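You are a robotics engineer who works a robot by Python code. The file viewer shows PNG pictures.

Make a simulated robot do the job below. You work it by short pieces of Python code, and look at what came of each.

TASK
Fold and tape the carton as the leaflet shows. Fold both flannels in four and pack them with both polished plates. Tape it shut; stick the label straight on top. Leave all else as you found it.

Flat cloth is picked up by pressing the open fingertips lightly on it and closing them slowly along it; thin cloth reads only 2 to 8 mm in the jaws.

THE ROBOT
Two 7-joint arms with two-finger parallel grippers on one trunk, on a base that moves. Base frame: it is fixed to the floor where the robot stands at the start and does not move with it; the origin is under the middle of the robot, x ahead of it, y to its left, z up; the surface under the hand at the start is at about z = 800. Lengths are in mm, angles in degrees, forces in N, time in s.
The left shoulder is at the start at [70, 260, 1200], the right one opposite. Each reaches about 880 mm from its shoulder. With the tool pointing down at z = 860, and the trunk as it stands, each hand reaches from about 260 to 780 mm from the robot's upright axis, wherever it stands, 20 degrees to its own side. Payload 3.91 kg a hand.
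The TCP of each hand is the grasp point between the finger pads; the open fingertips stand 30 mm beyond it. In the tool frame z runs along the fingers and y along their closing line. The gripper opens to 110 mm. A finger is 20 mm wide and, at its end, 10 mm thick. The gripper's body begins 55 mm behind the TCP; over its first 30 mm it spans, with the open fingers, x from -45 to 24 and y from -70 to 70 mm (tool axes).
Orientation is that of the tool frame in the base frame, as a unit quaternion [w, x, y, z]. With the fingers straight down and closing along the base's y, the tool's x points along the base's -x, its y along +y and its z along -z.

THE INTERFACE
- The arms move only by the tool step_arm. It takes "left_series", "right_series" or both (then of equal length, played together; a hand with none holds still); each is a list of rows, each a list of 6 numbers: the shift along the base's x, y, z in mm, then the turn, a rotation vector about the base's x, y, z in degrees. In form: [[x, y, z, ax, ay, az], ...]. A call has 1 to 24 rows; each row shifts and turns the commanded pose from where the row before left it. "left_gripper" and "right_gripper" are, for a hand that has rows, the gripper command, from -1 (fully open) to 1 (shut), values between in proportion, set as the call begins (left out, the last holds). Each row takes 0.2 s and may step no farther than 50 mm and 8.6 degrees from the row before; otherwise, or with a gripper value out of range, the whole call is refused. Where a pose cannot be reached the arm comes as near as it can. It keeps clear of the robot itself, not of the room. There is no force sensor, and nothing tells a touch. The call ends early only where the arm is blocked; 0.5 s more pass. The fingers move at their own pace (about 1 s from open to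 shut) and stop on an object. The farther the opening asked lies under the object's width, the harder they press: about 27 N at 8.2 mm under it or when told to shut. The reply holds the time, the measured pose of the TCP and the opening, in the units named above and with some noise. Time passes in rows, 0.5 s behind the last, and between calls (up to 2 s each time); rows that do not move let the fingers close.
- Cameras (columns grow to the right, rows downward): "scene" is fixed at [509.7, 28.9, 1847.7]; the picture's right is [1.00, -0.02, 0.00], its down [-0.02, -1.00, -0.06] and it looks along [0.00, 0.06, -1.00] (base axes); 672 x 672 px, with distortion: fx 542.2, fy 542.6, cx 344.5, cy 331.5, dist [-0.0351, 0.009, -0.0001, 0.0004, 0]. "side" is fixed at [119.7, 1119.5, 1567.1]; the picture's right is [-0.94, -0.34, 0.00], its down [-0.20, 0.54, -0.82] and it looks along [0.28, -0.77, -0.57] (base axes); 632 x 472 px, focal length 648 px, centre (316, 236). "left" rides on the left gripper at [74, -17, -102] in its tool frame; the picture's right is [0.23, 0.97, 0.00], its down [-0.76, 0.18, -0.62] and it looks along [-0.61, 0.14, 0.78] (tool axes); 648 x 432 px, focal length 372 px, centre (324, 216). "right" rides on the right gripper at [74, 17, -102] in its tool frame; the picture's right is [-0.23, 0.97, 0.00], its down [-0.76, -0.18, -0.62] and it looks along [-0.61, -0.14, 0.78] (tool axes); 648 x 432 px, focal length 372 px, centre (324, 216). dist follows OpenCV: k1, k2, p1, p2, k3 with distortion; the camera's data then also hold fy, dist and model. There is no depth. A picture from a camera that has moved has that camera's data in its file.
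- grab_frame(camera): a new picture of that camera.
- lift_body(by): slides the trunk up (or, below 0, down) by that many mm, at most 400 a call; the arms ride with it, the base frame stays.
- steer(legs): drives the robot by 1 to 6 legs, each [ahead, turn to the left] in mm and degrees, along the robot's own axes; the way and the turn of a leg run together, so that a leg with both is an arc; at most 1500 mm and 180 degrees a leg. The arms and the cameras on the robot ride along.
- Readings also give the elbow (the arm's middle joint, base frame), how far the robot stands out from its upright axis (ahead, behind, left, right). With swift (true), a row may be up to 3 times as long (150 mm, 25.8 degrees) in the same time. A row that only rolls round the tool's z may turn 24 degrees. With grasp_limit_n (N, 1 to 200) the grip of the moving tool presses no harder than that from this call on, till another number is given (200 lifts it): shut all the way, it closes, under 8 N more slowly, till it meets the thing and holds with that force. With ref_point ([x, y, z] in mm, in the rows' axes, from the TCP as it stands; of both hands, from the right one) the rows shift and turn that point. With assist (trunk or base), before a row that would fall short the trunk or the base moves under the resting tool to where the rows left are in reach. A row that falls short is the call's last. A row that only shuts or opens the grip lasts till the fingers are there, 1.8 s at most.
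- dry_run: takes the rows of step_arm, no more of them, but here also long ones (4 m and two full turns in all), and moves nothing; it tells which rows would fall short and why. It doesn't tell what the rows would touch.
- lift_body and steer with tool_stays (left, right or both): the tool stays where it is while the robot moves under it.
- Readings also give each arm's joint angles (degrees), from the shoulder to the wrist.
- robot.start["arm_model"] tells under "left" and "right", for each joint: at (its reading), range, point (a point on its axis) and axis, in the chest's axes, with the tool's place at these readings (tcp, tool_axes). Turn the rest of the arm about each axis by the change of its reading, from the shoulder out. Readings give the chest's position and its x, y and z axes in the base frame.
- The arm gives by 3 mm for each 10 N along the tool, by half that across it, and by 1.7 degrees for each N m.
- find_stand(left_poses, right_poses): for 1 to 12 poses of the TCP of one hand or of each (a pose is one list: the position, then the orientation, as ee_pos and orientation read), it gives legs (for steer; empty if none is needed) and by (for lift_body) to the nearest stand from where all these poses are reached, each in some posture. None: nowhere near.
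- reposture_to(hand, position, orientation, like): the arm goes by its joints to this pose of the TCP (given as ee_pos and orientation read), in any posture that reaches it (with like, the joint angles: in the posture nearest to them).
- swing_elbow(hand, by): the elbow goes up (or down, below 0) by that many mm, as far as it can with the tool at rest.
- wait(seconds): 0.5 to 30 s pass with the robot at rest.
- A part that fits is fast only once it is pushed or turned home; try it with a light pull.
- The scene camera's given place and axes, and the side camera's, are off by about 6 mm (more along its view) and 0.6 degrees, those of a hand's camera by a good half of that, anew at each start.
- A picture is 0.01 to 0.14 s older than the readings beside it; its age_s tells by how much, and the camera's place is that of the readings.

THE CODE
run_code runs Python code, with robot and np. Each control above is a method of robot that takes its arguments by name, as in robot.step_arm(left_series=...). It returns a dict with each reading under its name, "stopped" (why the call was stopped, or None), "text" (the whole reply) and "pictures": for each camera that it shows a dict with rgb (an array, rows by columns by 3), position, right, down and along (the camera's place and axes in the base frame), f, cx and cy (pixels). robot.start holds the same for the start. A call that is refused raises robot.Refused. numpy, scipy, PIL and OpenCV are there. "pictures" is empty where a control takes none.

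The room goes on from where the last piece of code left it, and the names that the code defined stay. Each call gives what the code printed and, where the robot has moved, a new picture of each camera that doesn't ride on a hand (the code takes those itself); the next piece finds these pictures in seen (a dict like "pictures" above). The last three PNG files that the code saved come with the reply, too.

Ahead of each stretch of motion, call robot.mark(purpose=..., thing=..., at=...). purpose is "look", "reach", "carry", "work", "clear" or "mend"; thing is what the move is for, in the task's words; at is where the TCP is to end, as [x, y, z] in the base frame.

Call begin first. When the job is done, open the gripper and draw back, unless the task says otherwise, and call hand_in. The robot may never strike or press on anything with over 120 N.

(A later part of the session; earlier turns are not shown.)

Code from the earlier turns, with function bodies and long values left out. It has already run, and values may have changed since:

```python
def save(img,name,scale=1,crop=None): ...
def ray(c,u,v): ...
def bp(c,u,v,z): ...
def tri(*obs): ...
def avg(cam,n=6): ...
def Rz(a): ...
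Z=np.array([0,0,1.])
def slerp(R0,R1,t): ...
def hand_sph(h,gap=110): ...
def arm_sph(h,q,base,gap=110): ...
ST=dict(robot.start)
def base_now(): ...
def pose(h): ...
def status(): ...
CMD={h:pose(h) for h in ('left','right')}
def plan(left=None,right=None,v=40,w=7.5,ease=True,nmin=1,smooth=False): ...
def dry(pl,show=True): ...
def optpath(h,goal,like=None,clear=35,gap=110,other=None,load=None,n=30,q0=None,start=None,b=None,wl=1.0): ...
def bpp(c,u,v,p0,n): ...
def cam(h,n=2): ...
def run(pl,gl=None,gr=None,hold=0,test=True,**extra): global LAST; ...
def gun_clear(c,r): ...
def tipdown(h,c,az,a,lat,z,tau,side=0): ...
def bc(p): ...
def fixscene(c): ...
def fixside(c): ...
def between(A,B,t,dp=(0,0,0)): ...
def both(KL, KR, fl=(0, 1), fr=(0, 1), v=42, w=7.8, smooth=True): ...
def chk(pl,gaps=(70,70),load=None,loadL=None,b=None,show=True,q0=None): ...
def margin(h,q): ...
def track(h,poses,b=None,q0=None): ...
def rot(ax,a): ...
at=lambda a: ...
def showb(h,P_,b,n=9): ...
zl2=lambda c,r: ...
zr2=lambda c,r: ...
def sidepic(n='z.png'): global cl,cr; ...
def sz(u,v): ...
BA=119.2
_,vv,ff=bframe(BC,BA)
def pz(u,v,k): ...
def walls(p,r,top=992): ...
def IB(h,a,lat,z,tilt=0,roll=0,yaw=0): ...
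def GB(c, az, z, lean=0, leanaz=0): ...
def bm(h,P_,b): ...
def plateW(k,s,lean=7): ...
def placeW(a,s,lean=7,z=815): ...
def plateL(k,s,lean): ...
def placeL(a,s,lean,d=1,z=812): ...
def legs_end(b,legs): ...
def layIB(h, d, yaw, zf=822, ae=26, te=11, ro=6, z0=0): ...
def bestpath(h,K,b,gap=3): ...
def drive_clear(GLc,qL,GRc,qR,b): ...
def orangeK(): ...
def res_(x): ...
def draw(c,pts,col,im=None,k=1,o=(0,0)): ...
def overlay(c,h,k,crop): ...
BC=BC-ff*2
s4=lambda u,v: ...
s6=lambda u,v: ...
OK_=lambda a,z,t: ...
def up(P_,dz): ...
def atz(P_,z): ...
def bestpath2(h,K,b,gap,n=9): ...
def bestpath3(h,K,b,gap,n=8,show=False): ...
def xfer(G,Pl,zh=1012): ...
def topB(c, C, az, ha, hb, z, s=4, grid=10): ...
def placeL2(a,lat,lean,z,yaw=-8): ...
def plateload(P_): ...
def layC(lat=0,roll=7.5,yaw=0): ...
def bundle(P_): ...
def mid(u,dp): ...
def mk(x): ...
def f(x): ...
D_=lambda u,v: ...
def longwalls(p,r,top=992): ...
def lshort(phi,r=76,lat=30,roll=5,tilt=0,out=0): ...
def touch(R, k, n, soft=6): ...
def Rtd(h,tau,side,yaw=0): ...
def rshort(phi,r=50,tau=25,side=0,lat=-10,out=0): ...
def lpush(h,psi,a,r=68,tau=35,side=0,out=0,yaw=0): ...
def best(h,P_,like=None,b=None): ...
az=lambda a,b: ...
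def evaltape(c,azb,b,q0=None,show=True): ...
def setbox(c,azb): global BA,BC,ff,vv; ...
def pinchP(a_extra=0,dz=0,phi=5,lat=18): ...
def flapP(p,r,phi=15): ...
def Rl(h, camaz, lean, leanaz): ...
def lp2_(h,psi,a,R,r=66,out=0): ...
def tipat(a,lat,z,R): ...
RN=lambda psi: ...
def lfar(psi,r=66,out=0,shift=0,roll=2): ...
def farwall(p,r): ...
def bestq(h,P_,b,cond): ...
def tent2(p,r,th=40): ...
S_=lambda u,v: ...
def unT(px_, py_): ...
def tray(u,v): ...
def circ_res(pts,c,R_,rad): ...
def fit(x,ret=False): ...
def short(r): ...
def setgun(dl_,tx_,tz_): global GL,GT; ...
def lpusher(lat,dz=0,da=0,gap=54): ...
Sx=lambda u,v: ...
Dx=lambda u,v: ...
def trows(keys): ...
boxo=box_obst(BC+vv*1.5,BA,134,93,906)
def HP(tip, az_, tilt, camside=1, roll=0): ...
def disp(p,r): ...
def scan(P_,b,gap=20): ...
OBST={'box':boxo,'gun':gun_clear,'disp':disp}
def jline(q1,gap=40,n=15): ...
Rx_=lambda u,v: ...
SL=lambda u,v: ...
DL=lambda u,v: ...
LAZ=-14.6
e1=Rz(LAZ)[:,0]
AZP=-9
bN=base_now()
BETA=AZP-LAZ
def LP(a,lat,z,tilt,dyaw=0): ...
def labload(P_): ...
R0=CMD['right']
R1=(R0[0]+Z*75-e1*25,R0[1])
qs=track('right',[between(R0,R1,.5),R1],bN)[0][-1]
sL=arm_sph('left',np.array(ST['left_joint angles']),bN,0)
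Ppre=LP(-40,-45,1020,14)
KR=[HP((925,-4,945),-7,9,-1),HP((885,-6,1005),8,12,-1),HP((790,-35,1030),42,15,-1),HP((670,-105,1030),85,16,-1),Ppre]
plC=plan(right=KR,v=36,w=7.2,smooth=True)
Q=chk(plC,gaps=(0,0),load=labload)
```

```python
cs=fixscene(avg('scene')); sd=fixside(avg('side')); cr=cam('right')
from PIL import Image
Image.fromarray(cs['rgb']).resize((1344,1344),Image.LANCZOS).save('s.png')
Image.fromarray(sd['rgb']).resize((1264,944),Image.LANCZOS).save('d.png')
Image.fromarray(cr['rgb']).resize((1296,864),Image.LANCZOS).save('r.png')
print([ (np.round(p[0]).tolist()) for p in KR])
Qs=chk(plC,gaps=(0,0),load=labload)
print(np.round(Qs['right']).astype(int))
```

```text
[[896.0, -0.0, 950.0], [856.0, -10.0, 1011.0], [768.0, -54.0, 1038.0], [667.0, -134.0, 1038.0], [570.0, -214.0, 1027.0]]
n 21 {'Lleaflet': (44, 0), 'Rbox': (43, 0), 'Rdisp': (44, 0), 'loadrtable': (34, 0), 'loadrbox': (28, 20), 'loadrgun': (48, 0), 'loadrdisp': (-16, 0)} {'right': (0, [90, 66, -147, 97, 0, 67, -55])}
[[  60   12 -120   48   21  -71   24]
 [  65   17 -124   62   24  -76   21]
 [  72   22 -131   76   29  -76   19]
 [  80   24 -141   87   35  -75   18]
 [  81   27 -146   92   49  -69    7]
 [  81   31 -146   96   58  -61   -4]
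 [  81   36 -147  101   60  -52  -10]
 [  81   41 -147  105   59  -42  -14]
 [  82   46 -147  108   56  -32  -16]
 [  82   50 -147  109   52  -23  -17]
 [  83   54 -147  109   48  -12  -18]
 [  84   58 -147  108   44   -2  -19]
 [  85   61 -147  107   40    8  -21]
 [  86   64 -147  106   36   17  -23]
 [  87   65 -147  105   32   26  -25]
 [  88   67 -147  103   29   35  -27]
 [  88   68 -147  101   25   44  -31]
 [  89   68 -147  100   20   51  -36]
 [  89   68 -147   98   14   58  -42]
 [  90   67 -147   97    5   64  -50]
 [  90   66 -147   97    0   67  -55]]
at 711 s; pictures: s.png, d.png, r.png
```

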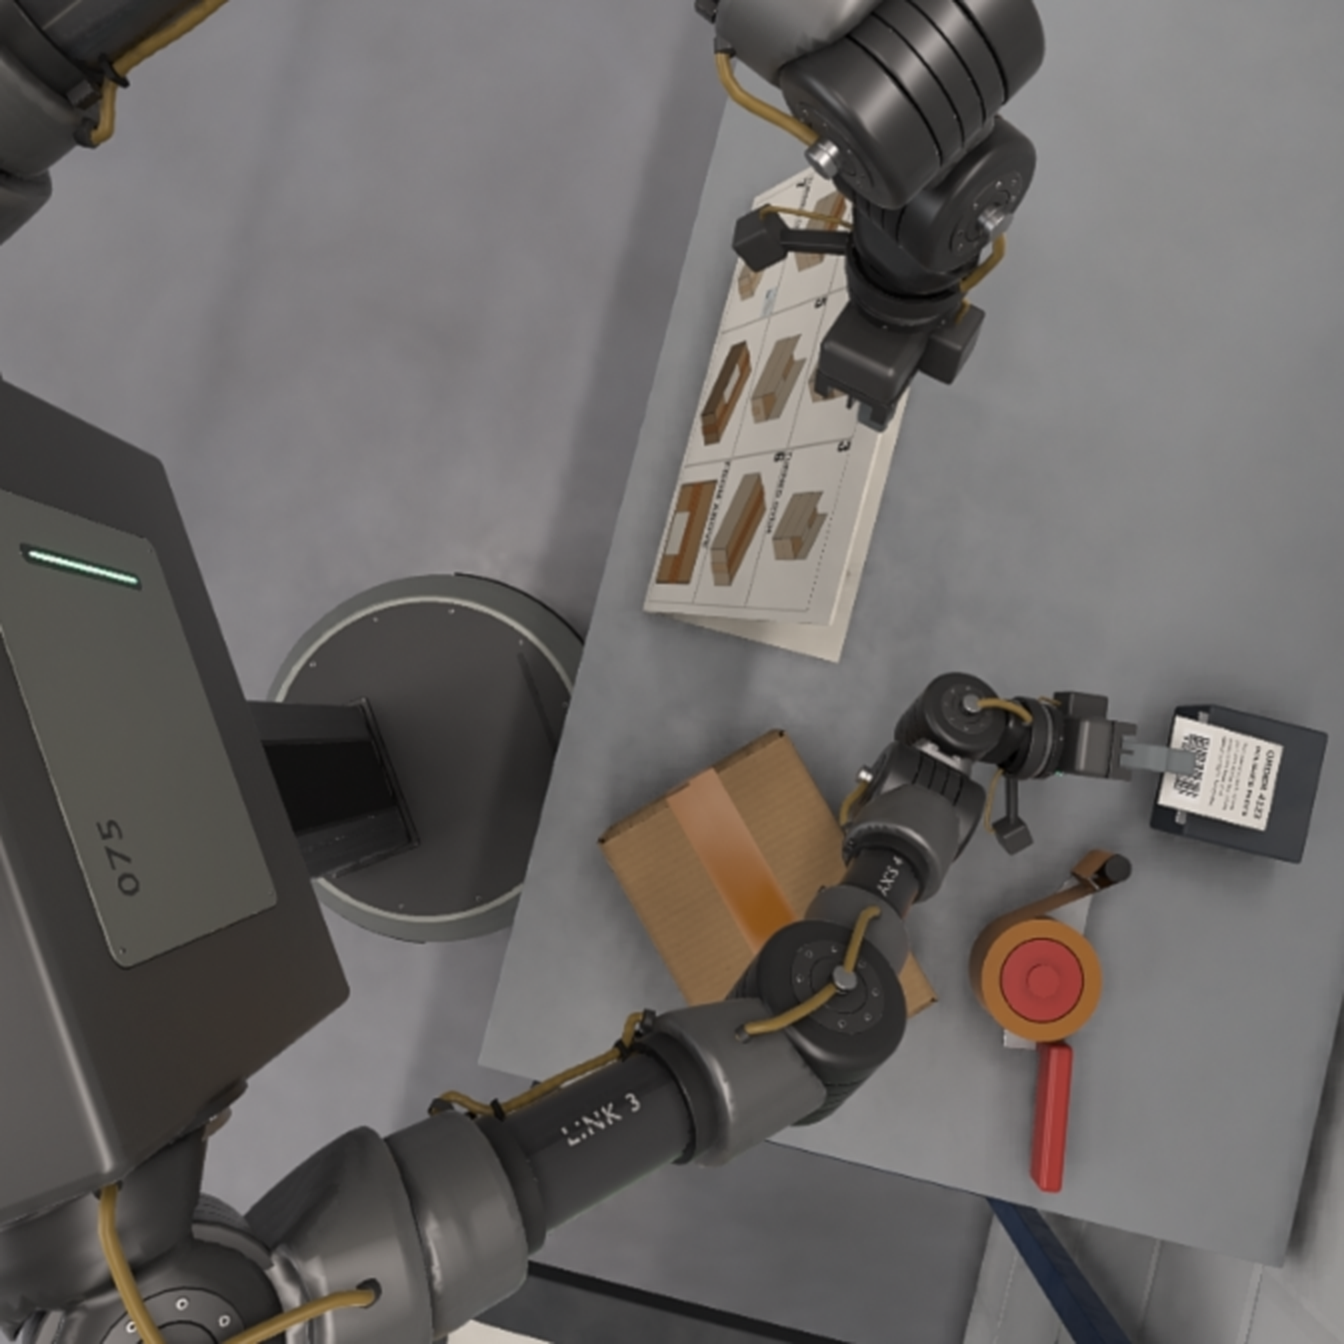

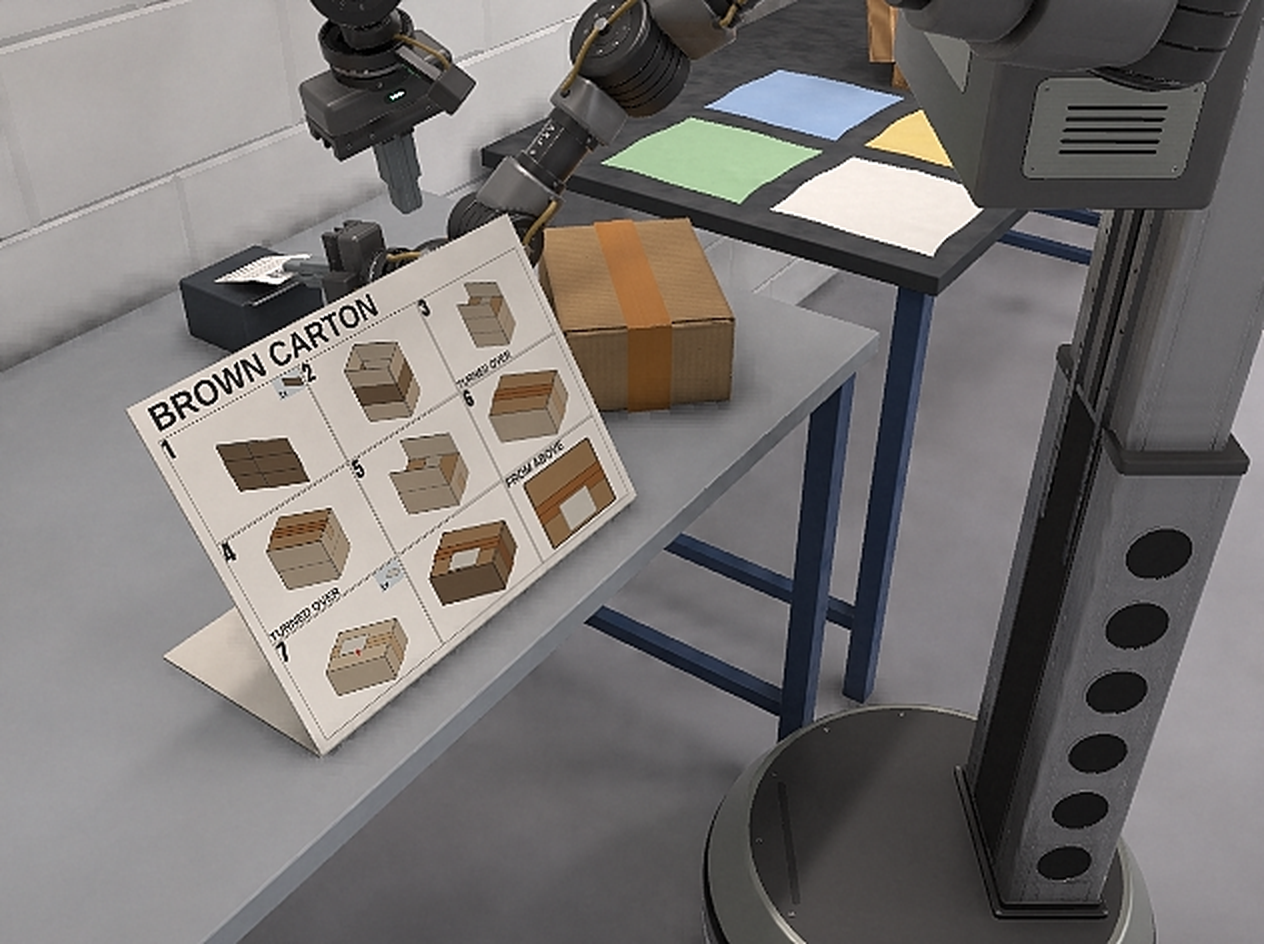

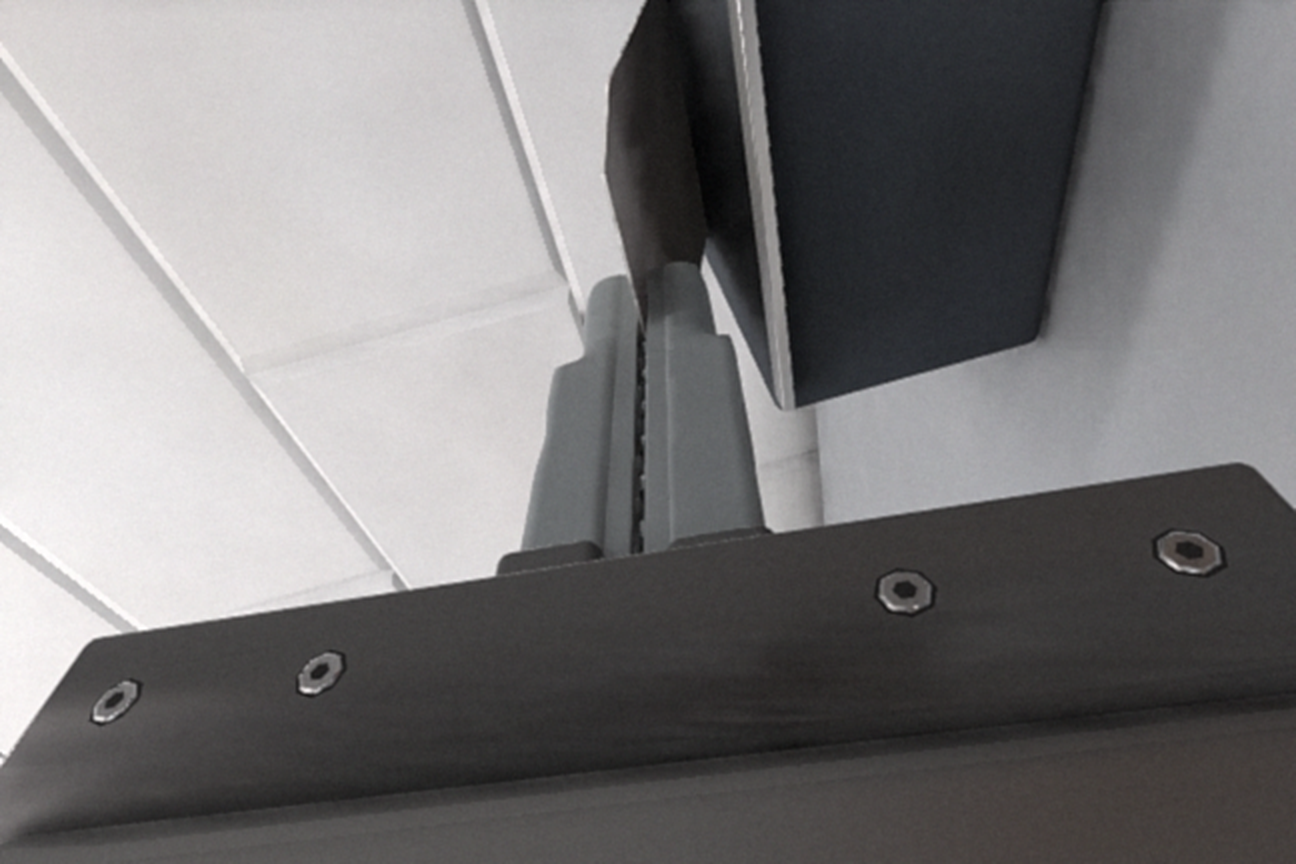

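```python
for t1,t2,t3,t4 in ((14,22,24,22),(15,25,28,24),(12,18,20,20)):
    KR=[HP((925,-4,947),-7,9,-1),HP((888,-6,1005),8,t1,-1),HP((795,-30,1035),42,t2,-1),HP((675,-100,1035),85,t3,-1),LP(-40,-45,1025,t4)]
    plC=plan(right=KR,v=40,w=7.5,smooth=True)
    Qs=chk(plC,gaps=(0,0),load=labload)
    print(np.round(margin('right',Qs['right'])).astype(int))
    print(short(dry(plC,False)))
```

```text
n 20 {'Lleaflet': (44, 0), 'Rbox': (44, 0), 'Rdisp': (46, 0), 'loadrtable': (36, 0), 'loadrbox': (31, 19), 'loadrgun': (48, 0), 'loadrdisp': (-14, 0)} {'right': (0, [98, 69, -147, 102, -14, 58, -61])}
[26 23 17 10  2  0  0  0  0  0  0  0  0  0  0  0  0  0  0  0]
OK
n 21 {'Lleaflet': (44, 0), 'Rbox': (43, 0), 'Rdisp': (46, 0), 'loadrtable': (35, 0), 'loadrbox': (30, 20), 'loadrgun': (48, 0), 'loadrdisp': (-15, 0)} {'right': (0, [100, 69, -147, 104, -16, 56, -61])}
[27 23 19 14  9  3  0  0  0  0  0  0  0  0  0  0  0  0  0  0  0]
OK
n 20 {'Lleaflet': (44, 0), 'Rbox': (44, 0), 'Rdisp': (46, 0), 'loadrtable': (36, 0), 'loadrbox': (31, 19), 'loadrgun': (48, 0), 'loadrdisp': (-14, 0)} {'right': (0, [97, 68, -147, 101, -11, 60, -60])}
[26 22 15  4  1  1  0  0  0  0  0  0  0  0  0  0  0  0  0  0]
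OK
at 711 s; pictures: scene, side
```

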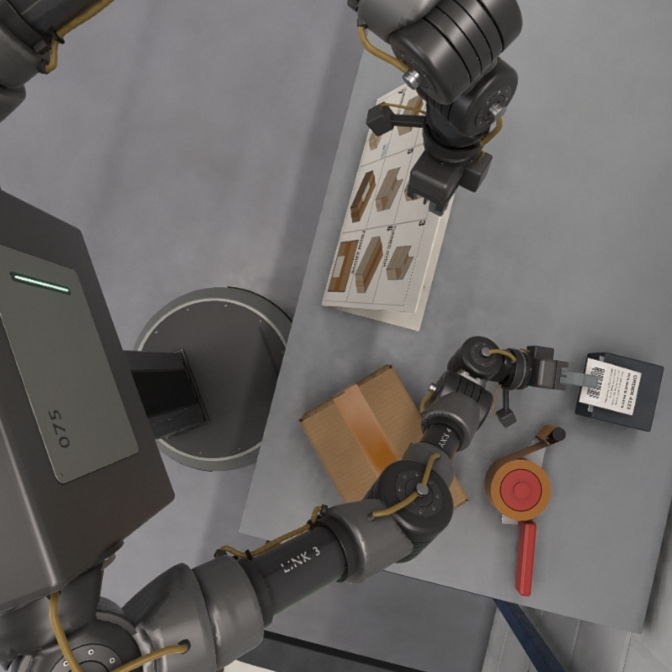

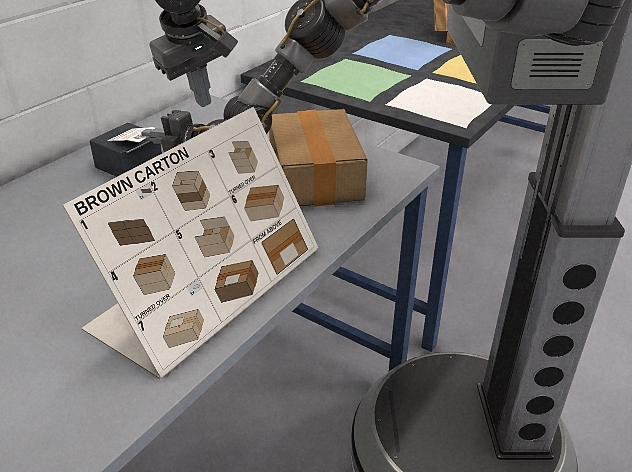

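```python
KR=[HP((927,-4,949),-7,9,-1),HP((888,-6,1005),8,14,-1),HP((795,-30,1035),42,22,-1),HP((675,-100,1035),85,24,-1),LP(-40,-45,1020,22)]
plC=plan(right=KR,v=38,w=7.0,smooth=True)
Qs=chk(plC,gaps=(0,0),load=labload)
robot.mark(purpose='carry',thing='label',at=[float(x) for x in KR[-1][0]])
ok=run(plC); print(ok); status()
cs=fixscene(avg('scene')); sd=fixside(avg('side')); cr=cam('right')
save(cs,'s.png',4,(270,340,500,570)); save(sd,'d.png',4,(220,0,420,220)); save(cr,'r.png',2)
```

```text
n 22 {'Lleaflet': (44, 0), 'Rbox': (44, 0), 'Rdisp': (45, 0), 'loadrtable': (35, 0), 'loadrbox': (26, 21), 'loadrgun': (48, 0), 'loadrdisp': (-15, 0)} {'right': (0, [97, 68, -147, 102, -13, 58, -61])}
err {'right': ([0.4, -0.6, 0.5], 0.2, 0.2)}
right joints allow a turn about the tool's z of: [250.0, -110.0]
True
left [ 636.1  243.9 1151.8] z [0.03, -0.27, -0.96] x [-0.84, 0.51, -0.17] gap 0.0 q [102, 14, -101, 82, -70, 22, 110]
right [ 569.3 -213.4 1031.7] z [-0.52, 0.77, -0.37] x [0.83, 0.56, 0.0] gap 0.2 q [84, 72, -125, 101, -29, 57, -68]
base [122.9, -7.0, 20.2, 1356.5] t 716.3
at 716 s; pictures: scene, side, s.png, d.png, r.png
```

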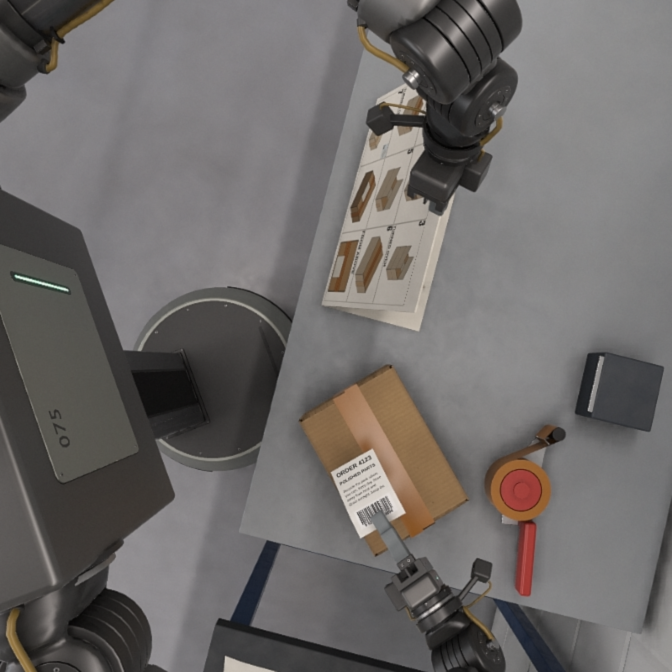

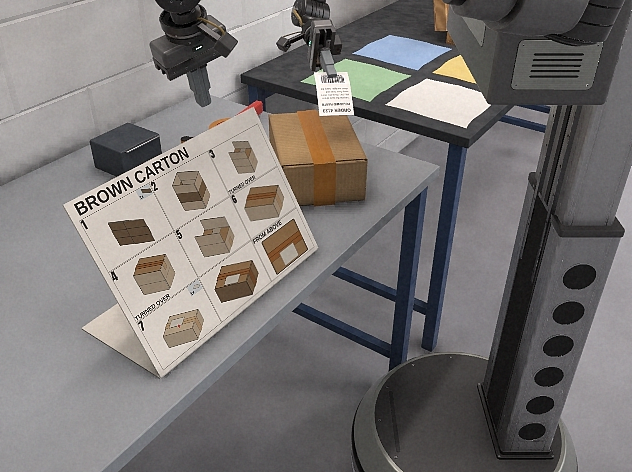

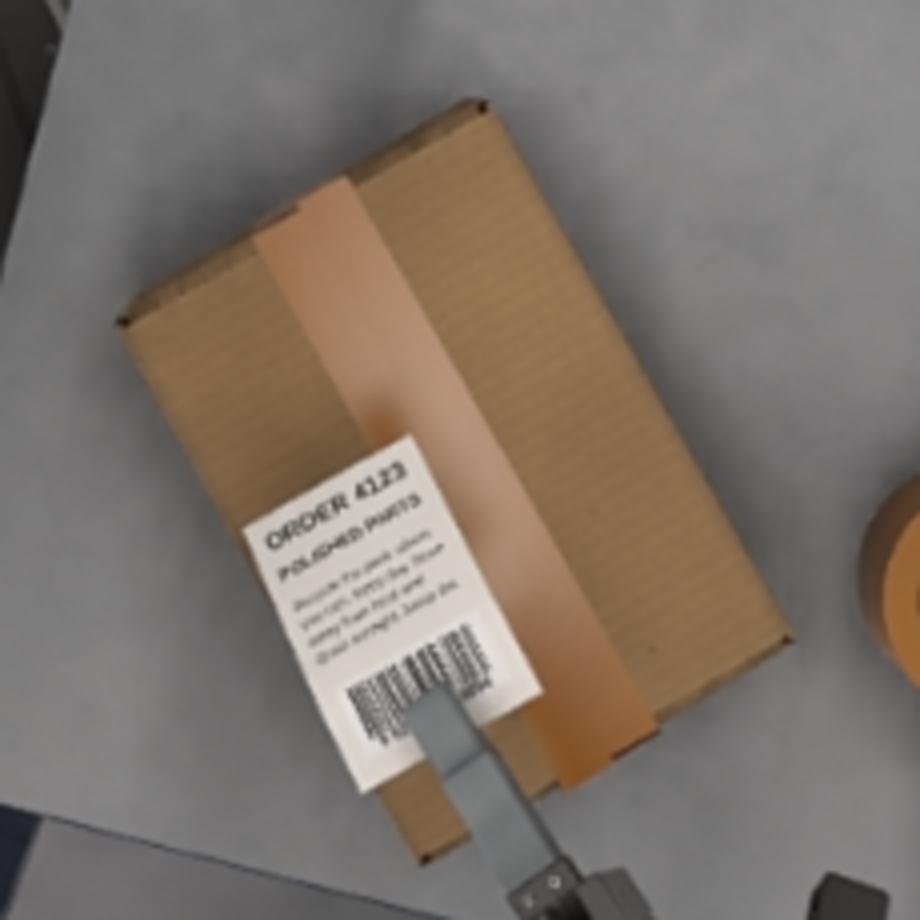

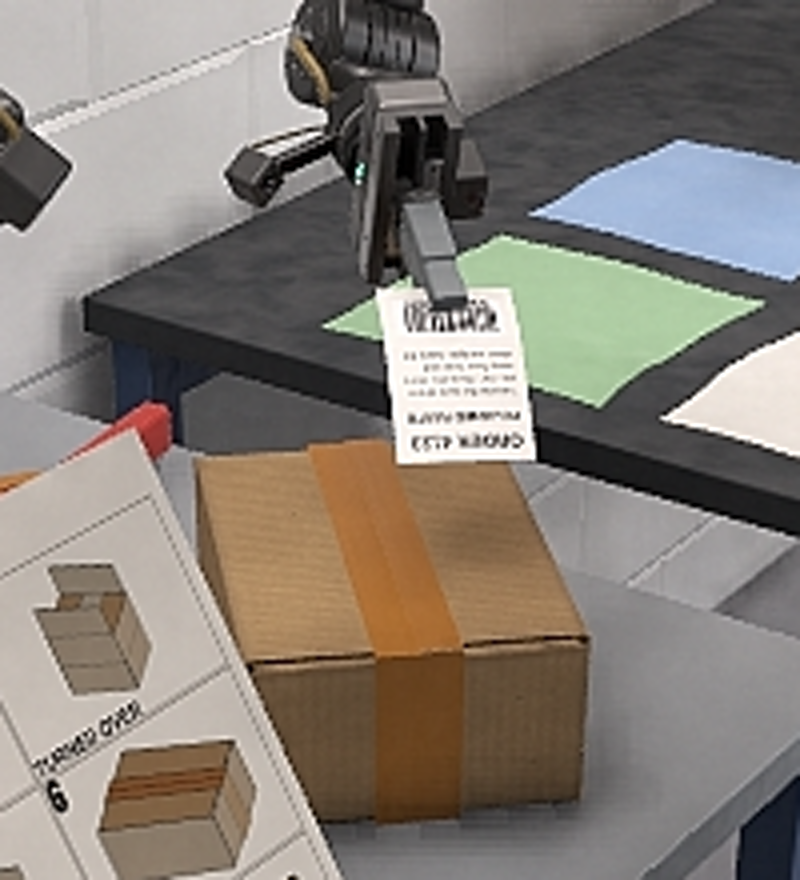

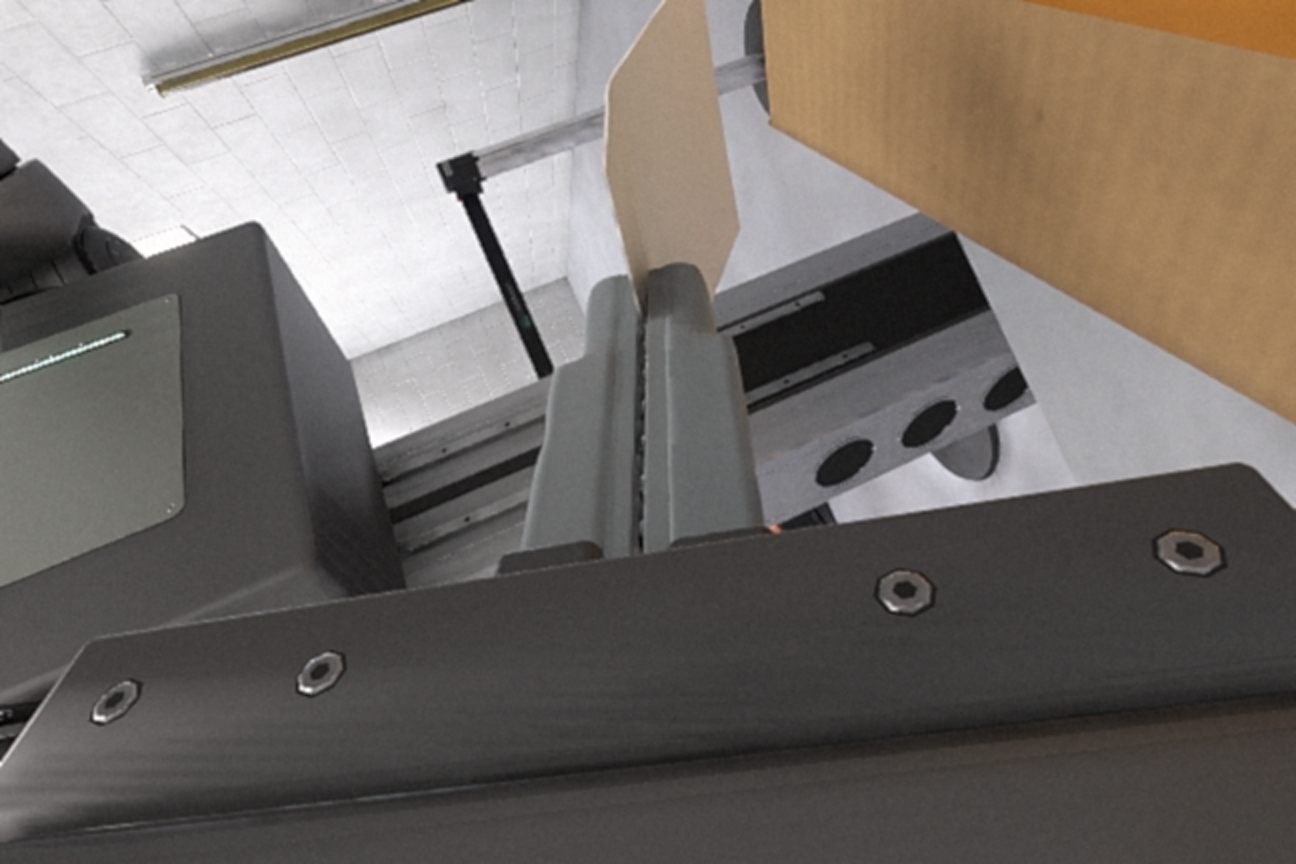

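```python
def px(u,v,x0,y0,s): return (x0+(u+.5)/s-.5,y0+(v+.5)/s-.5)
S_=[(245,528),(411,434),(544,690),(362,795)]; D_=[(537,460),(397,463),(378,289),(510,289)]
for s_,d_ in zip(S_,D_):
    try:
        r=tri([(cs,px(*s_,270,340,4)),(sd,px(*d_,220,0,4))]); print(r)
    except Exception as e: print(e); break
```

```text
not enough values to unpack (expected 3, got 2)
at 716 s; pictures: none, as the robot has not moved
```

```python
PL_=[]
for s_,d_ in zip(S_,D_):
    p,e=tri((cs,*px(*s_,270,340,4)),(sd,*px(*d_,220,0,4))); PL_.append(p); print(np.round(bc(p),1),e)
PL_=np.array(PL_)
print('box top corners'); 
Sb=[(122,322),(484,104),(790,640),(424,861)]; Db=[(588,638),(249,664),(196,458),None]
for s_,d_ in zip(Sb,Db):
    print('scene@904',np.round(bc(bp(cs,*px(*s_,270,340,4),904)),1),end=' ')
    if d_: p,e=tri((cs,*px(*s_,270,340,4)),(sd,*px(*d_,220,0,4))); print(np.round(bc(p),1),e)
print()
for s_ in [(253,238),(347,176),(660,732),(568,790)]: print('tape',np.round(bc(bp(cs,*px(*s_,270,340,4),905)),1))
P_=pose('right'); tip=P_[0]+30*P_[1][:,2]; print('tip',np.round(bc(tip),1))
print('tip seen',np.round(bc(bp(cs,*px(425,693,270,340,4),tip[2]+6)),1))
# right camera: profile of the label in the tool frame
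for nm,(u,v) in dict(nearR=(605,172),hingeR=(608,88),edgeR=(662,2),nearL=(713,300),hingeL=(739,230),edgeL=(705,2)).items():
    o,d=ray(cr,*px(u,v,0,0,2))
    lat=-45+(38.5 if nm.endswith('R') else -38.5)
    p=bpp(cr,*px(u,v,0,0,2),BC+ff*lat,ff); print(nm,np.round(bc(p),1))
```

```text
[ 37.9 -78.5 963.5] [0.5, 0.5]
[ 37.8  -1.8 967. ] [0.3, 0.3]
[ -57.3   -4.8 1028.4] [1.0, 1.0]
[ -58.8  -81.3 1023.5] [0.0, 0.0]
box top corners
scene@904 [129.9 -87.9 904. ] [130.  -89.  902.3] [0.9, 0.9]
scene@904 [133.8  92.4 904. ] [133.8  92.1 903.9] [0.4, 0.4]
scene@904 [-126.9   91.9  904. ] [-128.1   93.   900.9] [0.9, 0.9]
scene@904 [-130.   -88.6  904. ] 
tape [133.2 -21.6 905. ]
tape [136.2  26.3 905. ]
tape [-132.5   24.8  905. ]
tape [-134.1  -21.   905. ]
tip [ -40.7  -44.8 1020.5]
tip seen [ -37.3  -42.4 1026.5]
nearR [ -58.9   -6.5 1028.1]
hingeR [ -26.2   -6.5 1015.3]
edgeR [ 14.6  -6.5 986.5]
nearL [  7.6 -83.5 988. ]
hingeL [ 37.7 -83.5 963.6]
edgeL [281.6 -83.5 856.4]
at 716 s; pictures: none, as the robot has not moved
```

```python
BETA=5.9
def LQ(a,lat,z,tilt,dyaw=0):
    R=HP((0,0,0),BA+BETA+dyaw,0,-1)[1]
    ax=np.cross(Z,vv)   # turning about this tips +vv downward
    R=rot(ax,np.radians(tilt))@R
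    return (BC+vv*a+ff*lat+Z*z-30*R[:,2],R)
print(np.round(LQ(0,0,0,22)[1][:,2],3))
def lay(phi,tau,dz=0,lat=-45.3,far=58.7):
    p,t=np.radians(phi),np.radians(tau)
    return LQ(far-77*np.cos(p)-19.8*np.cos(t),lat,905+77*np.sin(p)+19.8*np.sin(t)+dz,tau)
for ph,ta in((38,22),(28,24),(18,26),(8,27.5),(0,28)): print(np.round(bc(lay(ph,ta)[0]+30*lay(ph,ta)[1][:,2]),1))
KR=[lay(38,22,6)]
KL=[(np.array([560,130,1165.]),slerp(CMD['left'][1],tipdown('left',BC,BA,0,0,0,10)[1],.4)),tipdown('left',BC,BA,185,-45,1030,10)]
pl1=plan(left=KL,right=KR,v=38,w=6,smooth=True)
Qs=chk(pl1,gaps=(38,0),load=None)
print(short(dry(pl1,False)))
q0={h:Qs[h][-1] for h in Qs}
old=dict(CMD); CMD['left']=KL[-1]; CMD['right']=KR[-1]
KR2=[lay(38,22,0),lay(28,24),lay(18,26),lay(8,27.5,.5),lay(0,28,1.5)]
KL2=[tipdown('left',BC,BA,110,-45,985,10),tipdown('left',BC,BA,48,-45,935,8),tipdown('left',BC,BA,41,-45,915,8)]
pl2=plan(left=KL2,right=KR2,v=25,w=6,smooth=True)
Q2=chk(pl2,gaps=(38,0),q0=q0)
CMD.update(old)
```

```text
[-0.5  0.8 -0.4]
[-20.3 -45.3 959.8]
[-27.4 -45.3 949.2]
[-32.3 -45.3 937.5]
[-35.1 -45.3 924.9]
[-35.8 -45.3 914.3]
n 10 {'Lleaflet': (45, 0), 'Rbox': (32, 9)} {'left': (9, [96, -14, -103, 116, -68, -9, 137]), 'right': (23, [73, 67, -121, 96, -24, 55, -67])}
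OK
n 9 {'ikerrl': (-39, 8), 'Lbox': (2, 8), 'Rbox': (-2, 8)} {'left': (0, [56, -22, -83, 74, -84, -37, 95]), 'right': (26, [69, 64, -121, 91, -26, 51, -71])}
at 716 s; pictures: scene, side
```

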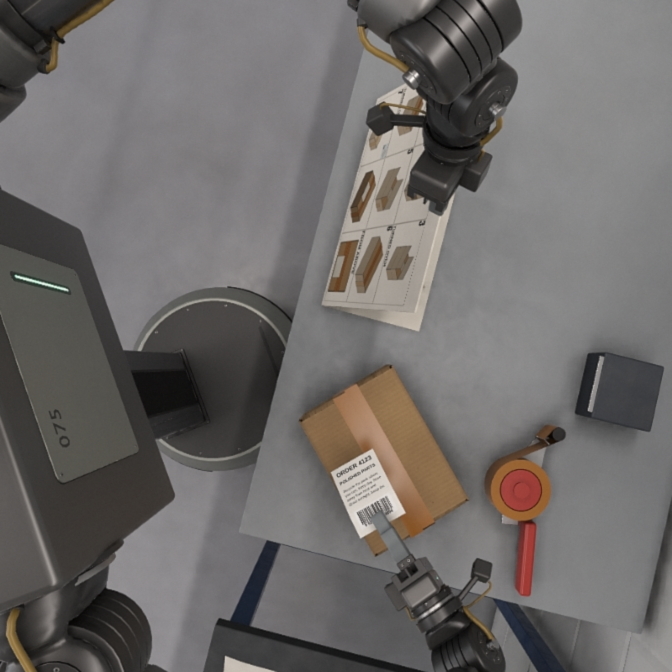

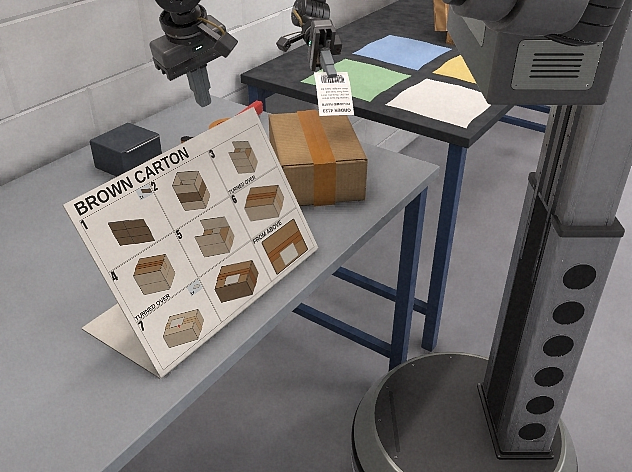

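```python
b=base_now()
for tau in (10,20,30,40):
  for side in (-15,0,15):
    K=[tipdown('left',BC,BA,185,-45,1030,tau,side),tipdown('left',BC,BA,110,-45,985,tau,side),tipdown('left',BC,BA,41,-45,930,tau,side),tipdown('left',BC,BA,41,-45,902,tau,side),tipdown('left',BC,BA,2,-45,902,tau,side),tipdown('left',BC,BA,-40,-45,902,tau,side)]
    pl=plan(left=K,v=30,w=6)
    Q,E=track('left',pl['left'],b,None)
    print(tau,side,round(E.max()),round(margin('left',Q).min()),np.round(Q[-1]).astype(int), short(dry(plan(left=K,v=48,w=8),False))[:150])
```

```text
10 -15 86 -2 [ 21 -21 -77  80   6 -90 -10] left hand would fall short: row 8, 9, 10, 11, 12, 13, 14 (row 8: joint 2, 5 at its end (1 is at the shoul
10 0 169 0 [ 51 -22 -82  58 -84 -31  80] left hand would fall short: row 10, 11, 12, 13, 14 (row 10: joint 2, 5 at its end (1 is at the shoulder);
10 15 154 0 [ 56 -22 -82  53 -84 -14  77] left hand would fall short: row 11, 12, 13, 14 (row 11: joint 2 at its end (1 is at the shoulder); short 
20 -15 47 -2 [ 22 -22 -73  78  -8 -82   1] left hand would fall short: row 10, 11, 12, 13, 14 (row 10: joint 2, 5 at its end (1 is at the shoulder);
20 0 118 0 [ 53 -22 -87  61 -71 -34  81] left hand would fall short: row 12, 13, 14 (row 12: the arm would meet the robot's body; short by 18.0 mm
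20 15 117 0 [  63  -22 -100   60  -64    2   87] left hand would fall short: row 13, 14 (row 13: joint 2 at its end (1 is at the shoulder); short by 44.0 
30 -15 12 0 [ 25 -22 -75  75 -14 -72   9] left hand would fall short: row 12, 13, 14 (row 12: the arm would meet the robot's body; short by 6.0 mm 
30 0 44 0 [ 41 -22 -72  64 -60 -49  59] left hand would fall short: row 13, 14 (row 13: the arm would meet the robot's body; short by 12.0 mm and
30 15 47 0 [ 51 -22 -79  55 -64 -19  71] left hand would fall short: row 13, 14 (row 13: the arm would meet the robot's body; short by 4.0 mm and 
40 -15 0 0 [  53  -22 -104   77  -29  -52   64] left hand would fall short: row 14 (row 14: the arm would meet the robot's body; short by 19.0 mm and 0.0
40 0 0 2 [  59  -21 -105   73  -33  -28   82] OK
40 15 0 2 [  61  -21 -103   63  -37   -5   89] OK
at 716 s; pictures: scene, side
```

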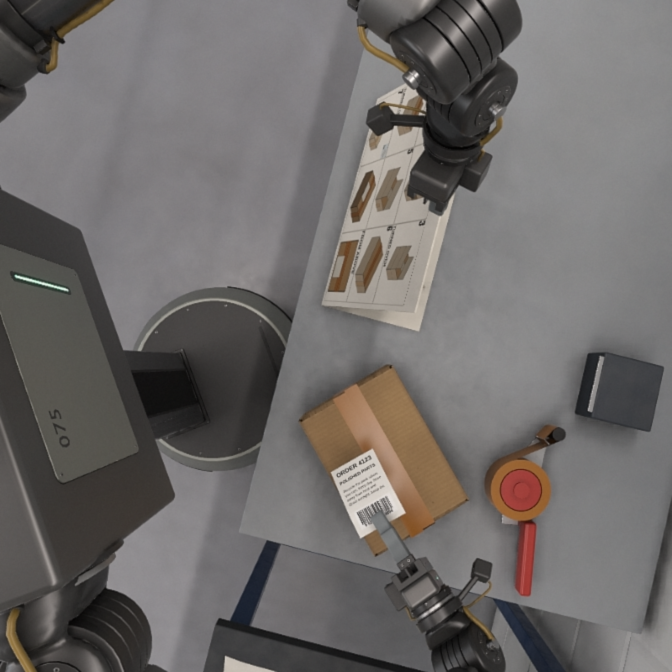

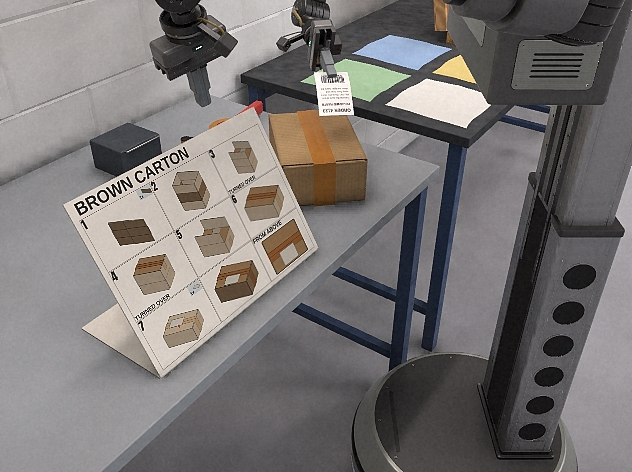

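```python
def LT(a,lat,z,tau,yaw=0):
    # left fingertips' lower corner at (a,lat,z)
    R=Rz(yaw)@tipdown('left',BC,BA,0,0,0,tau)[1]
    t=np.radians(tau); c=BC+vv*a+ff*lat+Z*z
    return (c-30*R[:,2]-R[:,0]*8,R)
for tau in (38,42,46):
  for yaw in (-10,0,10):
    K=[LT(170,-45,1030,tau-10,yaw),LT(100,-45,975,tau,yaw),LT(41,-45,930,tau,yaw),LT(41,-45,902,tau,yaw),LT(2,-45,902,tau,yaw),LT(-40,-45,902,tau,yaw)]
    pl=plan(left=K,v=30,w=6)
    Q,E=track('left',pl['left'],b,None)
    P_=K[-1]; camz=(P_[0]+P_[1]@np.array([74,-17,-102]))
    print(tau,yaw,round(E.max()),round(margin('left',Q).min()),np.round(Q[-1]).astype(int),np.round(bc(camz)), short(dry(plan(left=K,v=48,w=8),False))[:100])
```

```text
38 -10 0 0 [ 58 -22 -98  67 -41 -21  69] [ 94. -39. 965.] left hand would fall short: row 14 (row 14: the arm would meet the robot's body; short by 7.0 mm and
38 0 0 0 [ 57 -22 -99  71 -39 -30  79] [ 93. -62. 965.] left hand would fall short: row 14 (row 14: the arm would meet the robot's body; short by 10.0 mm an
38 10 0 0 [ 53 -22 -96  72 -39 -41  82] [ 88. -85. 965.] left hand would fall short: row 14 (row 14: the arm would meet the robot's body; short by 17.0 mm an
42 -10 0 2 [  61  -20 -105   70  -32  -17   73] [ 98. -38. 956.] OK
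42 0 0 2 [  60  -20 -106   74  -30  -28   82] [ 97. -62. 956.] OK
42 10 0 0 [  60  -22 -108   76  -29  -37   92] [ 92. -86. 956.] left hand would fall short: row 14 (row 14: the arm would meet the robot's body; short by 4.0 mm and
46 -10 0 5 [  58  -18 -103   72  -28  -18   68] [102. -37. 946.] OK
46 0 0 6 [  56  -17 -104   76  -25  -29   75] [101. -62. 946.] OK
46 10 0 4 [  57  -19 -108   78  -22  -39   85] [ 96. -86. 946.] OK
at 716 s; pictures: scene, side
```

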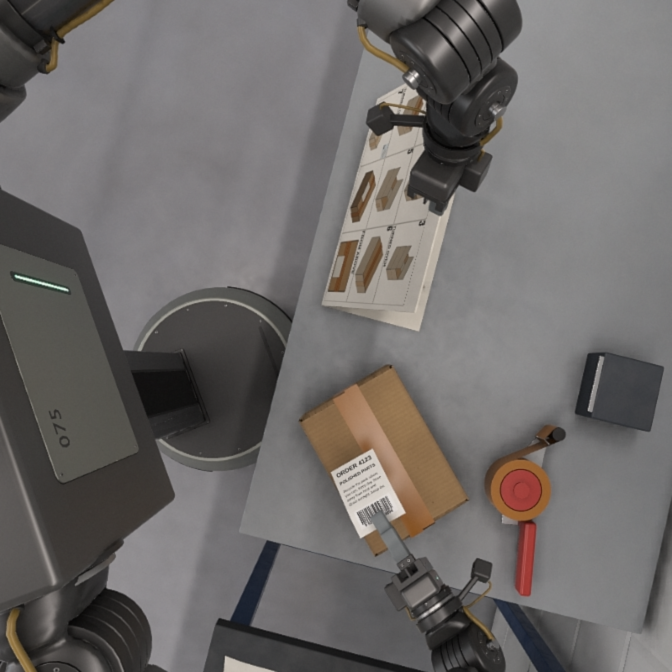

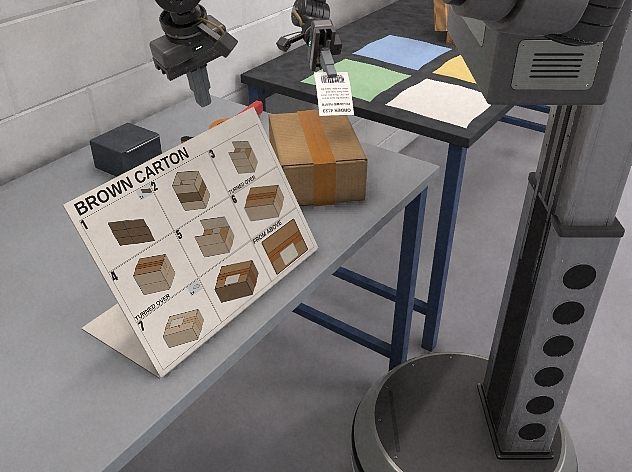

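```python
KR=[lay(38,22,6)]
Lh=LT(135,-45,985,40)
KL=[(np.array([575,150,1172.]),slerp(CMD['left'][1],Lh[1],.25)),(np.array([505,30,1110.]),slerp(CMD['left'][1],Lh[1],.65)),Lh]
pl1=both(KL,KR,(0,1),(0.1,1),v=38,w=6)
Qs=chk(pl1,gaps=(38,0),load=None)
print(short(dry(pl1,False)))
q0={h:Qs[h][-1] for h in Qs}
old=dict(CMD); CMD['left']=KL[-1]; CMD['right']=KR[-1]
KR2=[lay(38,22,0),lay(28,24),lay(18,26),lay(8,27.5,.5),lay(0,28,1.5)]
KL2=[LT(70,-45,945,43),LT(43,-45,918,44)]
pl2=both(KL2,KR2,(0.1,1),(0,1),v=15,w=4)
Q2=chk(pl2,gaps=(38,0),q0=q0)
CMD.update(old)
for P_ in (LT(41,-45,902,44),LT(-40,-45,902,44)):
    hs=hand_sph('left',38); p=P_[0]+hs[:,:3]@P_[1].T; m=hs[:,2]<-40
    print('left body-box',OBST['box'](p[m],hs[m,3]))
P_=KR2[-1]; hs=hand_sph('right',0); p=P_[0]+hs[:,:3]@P_[1].T; m=hs[:,2]<-40; print('right body-box',OBST['box'](p[m],hs[m,3]))
```

```text
n 12 {'Lleaflet': (47, 0), 'Rbox': (32, 11)} {'left': (15, [74, 1, -104, 118, -43, -40, 105]), 'right': (23, [72, 67, -120, 96, -25, 55, -67])}
OK
n 10 {'Lbox': (13, 9), 'Rbox': (-2, 9)} {'left': (16, [62, -7, -107, 96, -28, -36, 83]), 'right': (27, [68, 64, -120, 91, -27, 51, -71])}
left body-box 39.48247864418434
left body-box 21.105401194408046
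right body-box 3.017780019023064
at 716 s; pictures: scene, side
```

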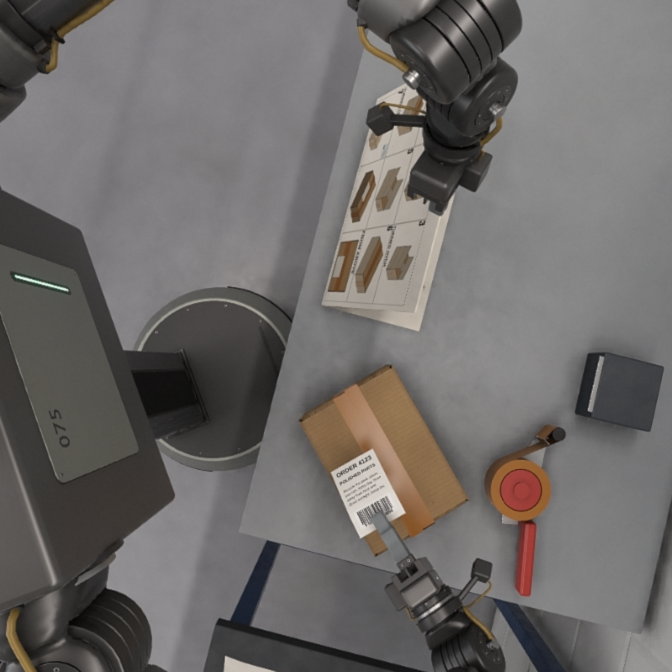

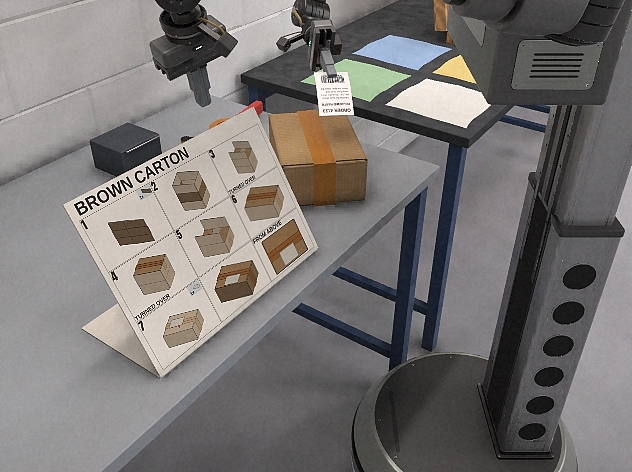

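```python
robot.mark(purpose='carry',thing='label',at=[float(x) for x in KR[-1][0]])
ok=run(pl1,gl=38); print(ok); status()
cs=fixscene(avg('scene')); sd=fixside(avg('side')); cr=cam('right'); cl=cam('left')
save(cs,'s.png',4,(270,340,500,570)); save(cl,'l.png',2); save(cr,'r.png',2)
```

```text
err {'left': ([0.4, 0.2, -0.0], 0.2, 38.0), 'right': ([-0.1, 0.5, 0.4], 0.3, 0.2)}
left joints allow a turn about the tool's z of: [290.0, -70.0]
right joints allow a turn about the tool's z of: [250.0, -110.0]
True
left [ 463.6  -24.4 1013.1] z [0.31, -0.56, -0.77] x [-0.37, 0.67, -0.64] gap 38.0 q [73, 1, -104, 118, -44, -40, 105]
right [ 559.4 -195.   977.4] z [-0.53, 0.76, -0.37] x [0.83, 0.56, -0.04] gap 0.2 q [74, 66, -124, 97, -22, 55, -66]
base [122.8, -7.2, 20.2, 1356.9] t 719.6
at 720 s; pictures: scene, side, s.png, l.png, r.png
```

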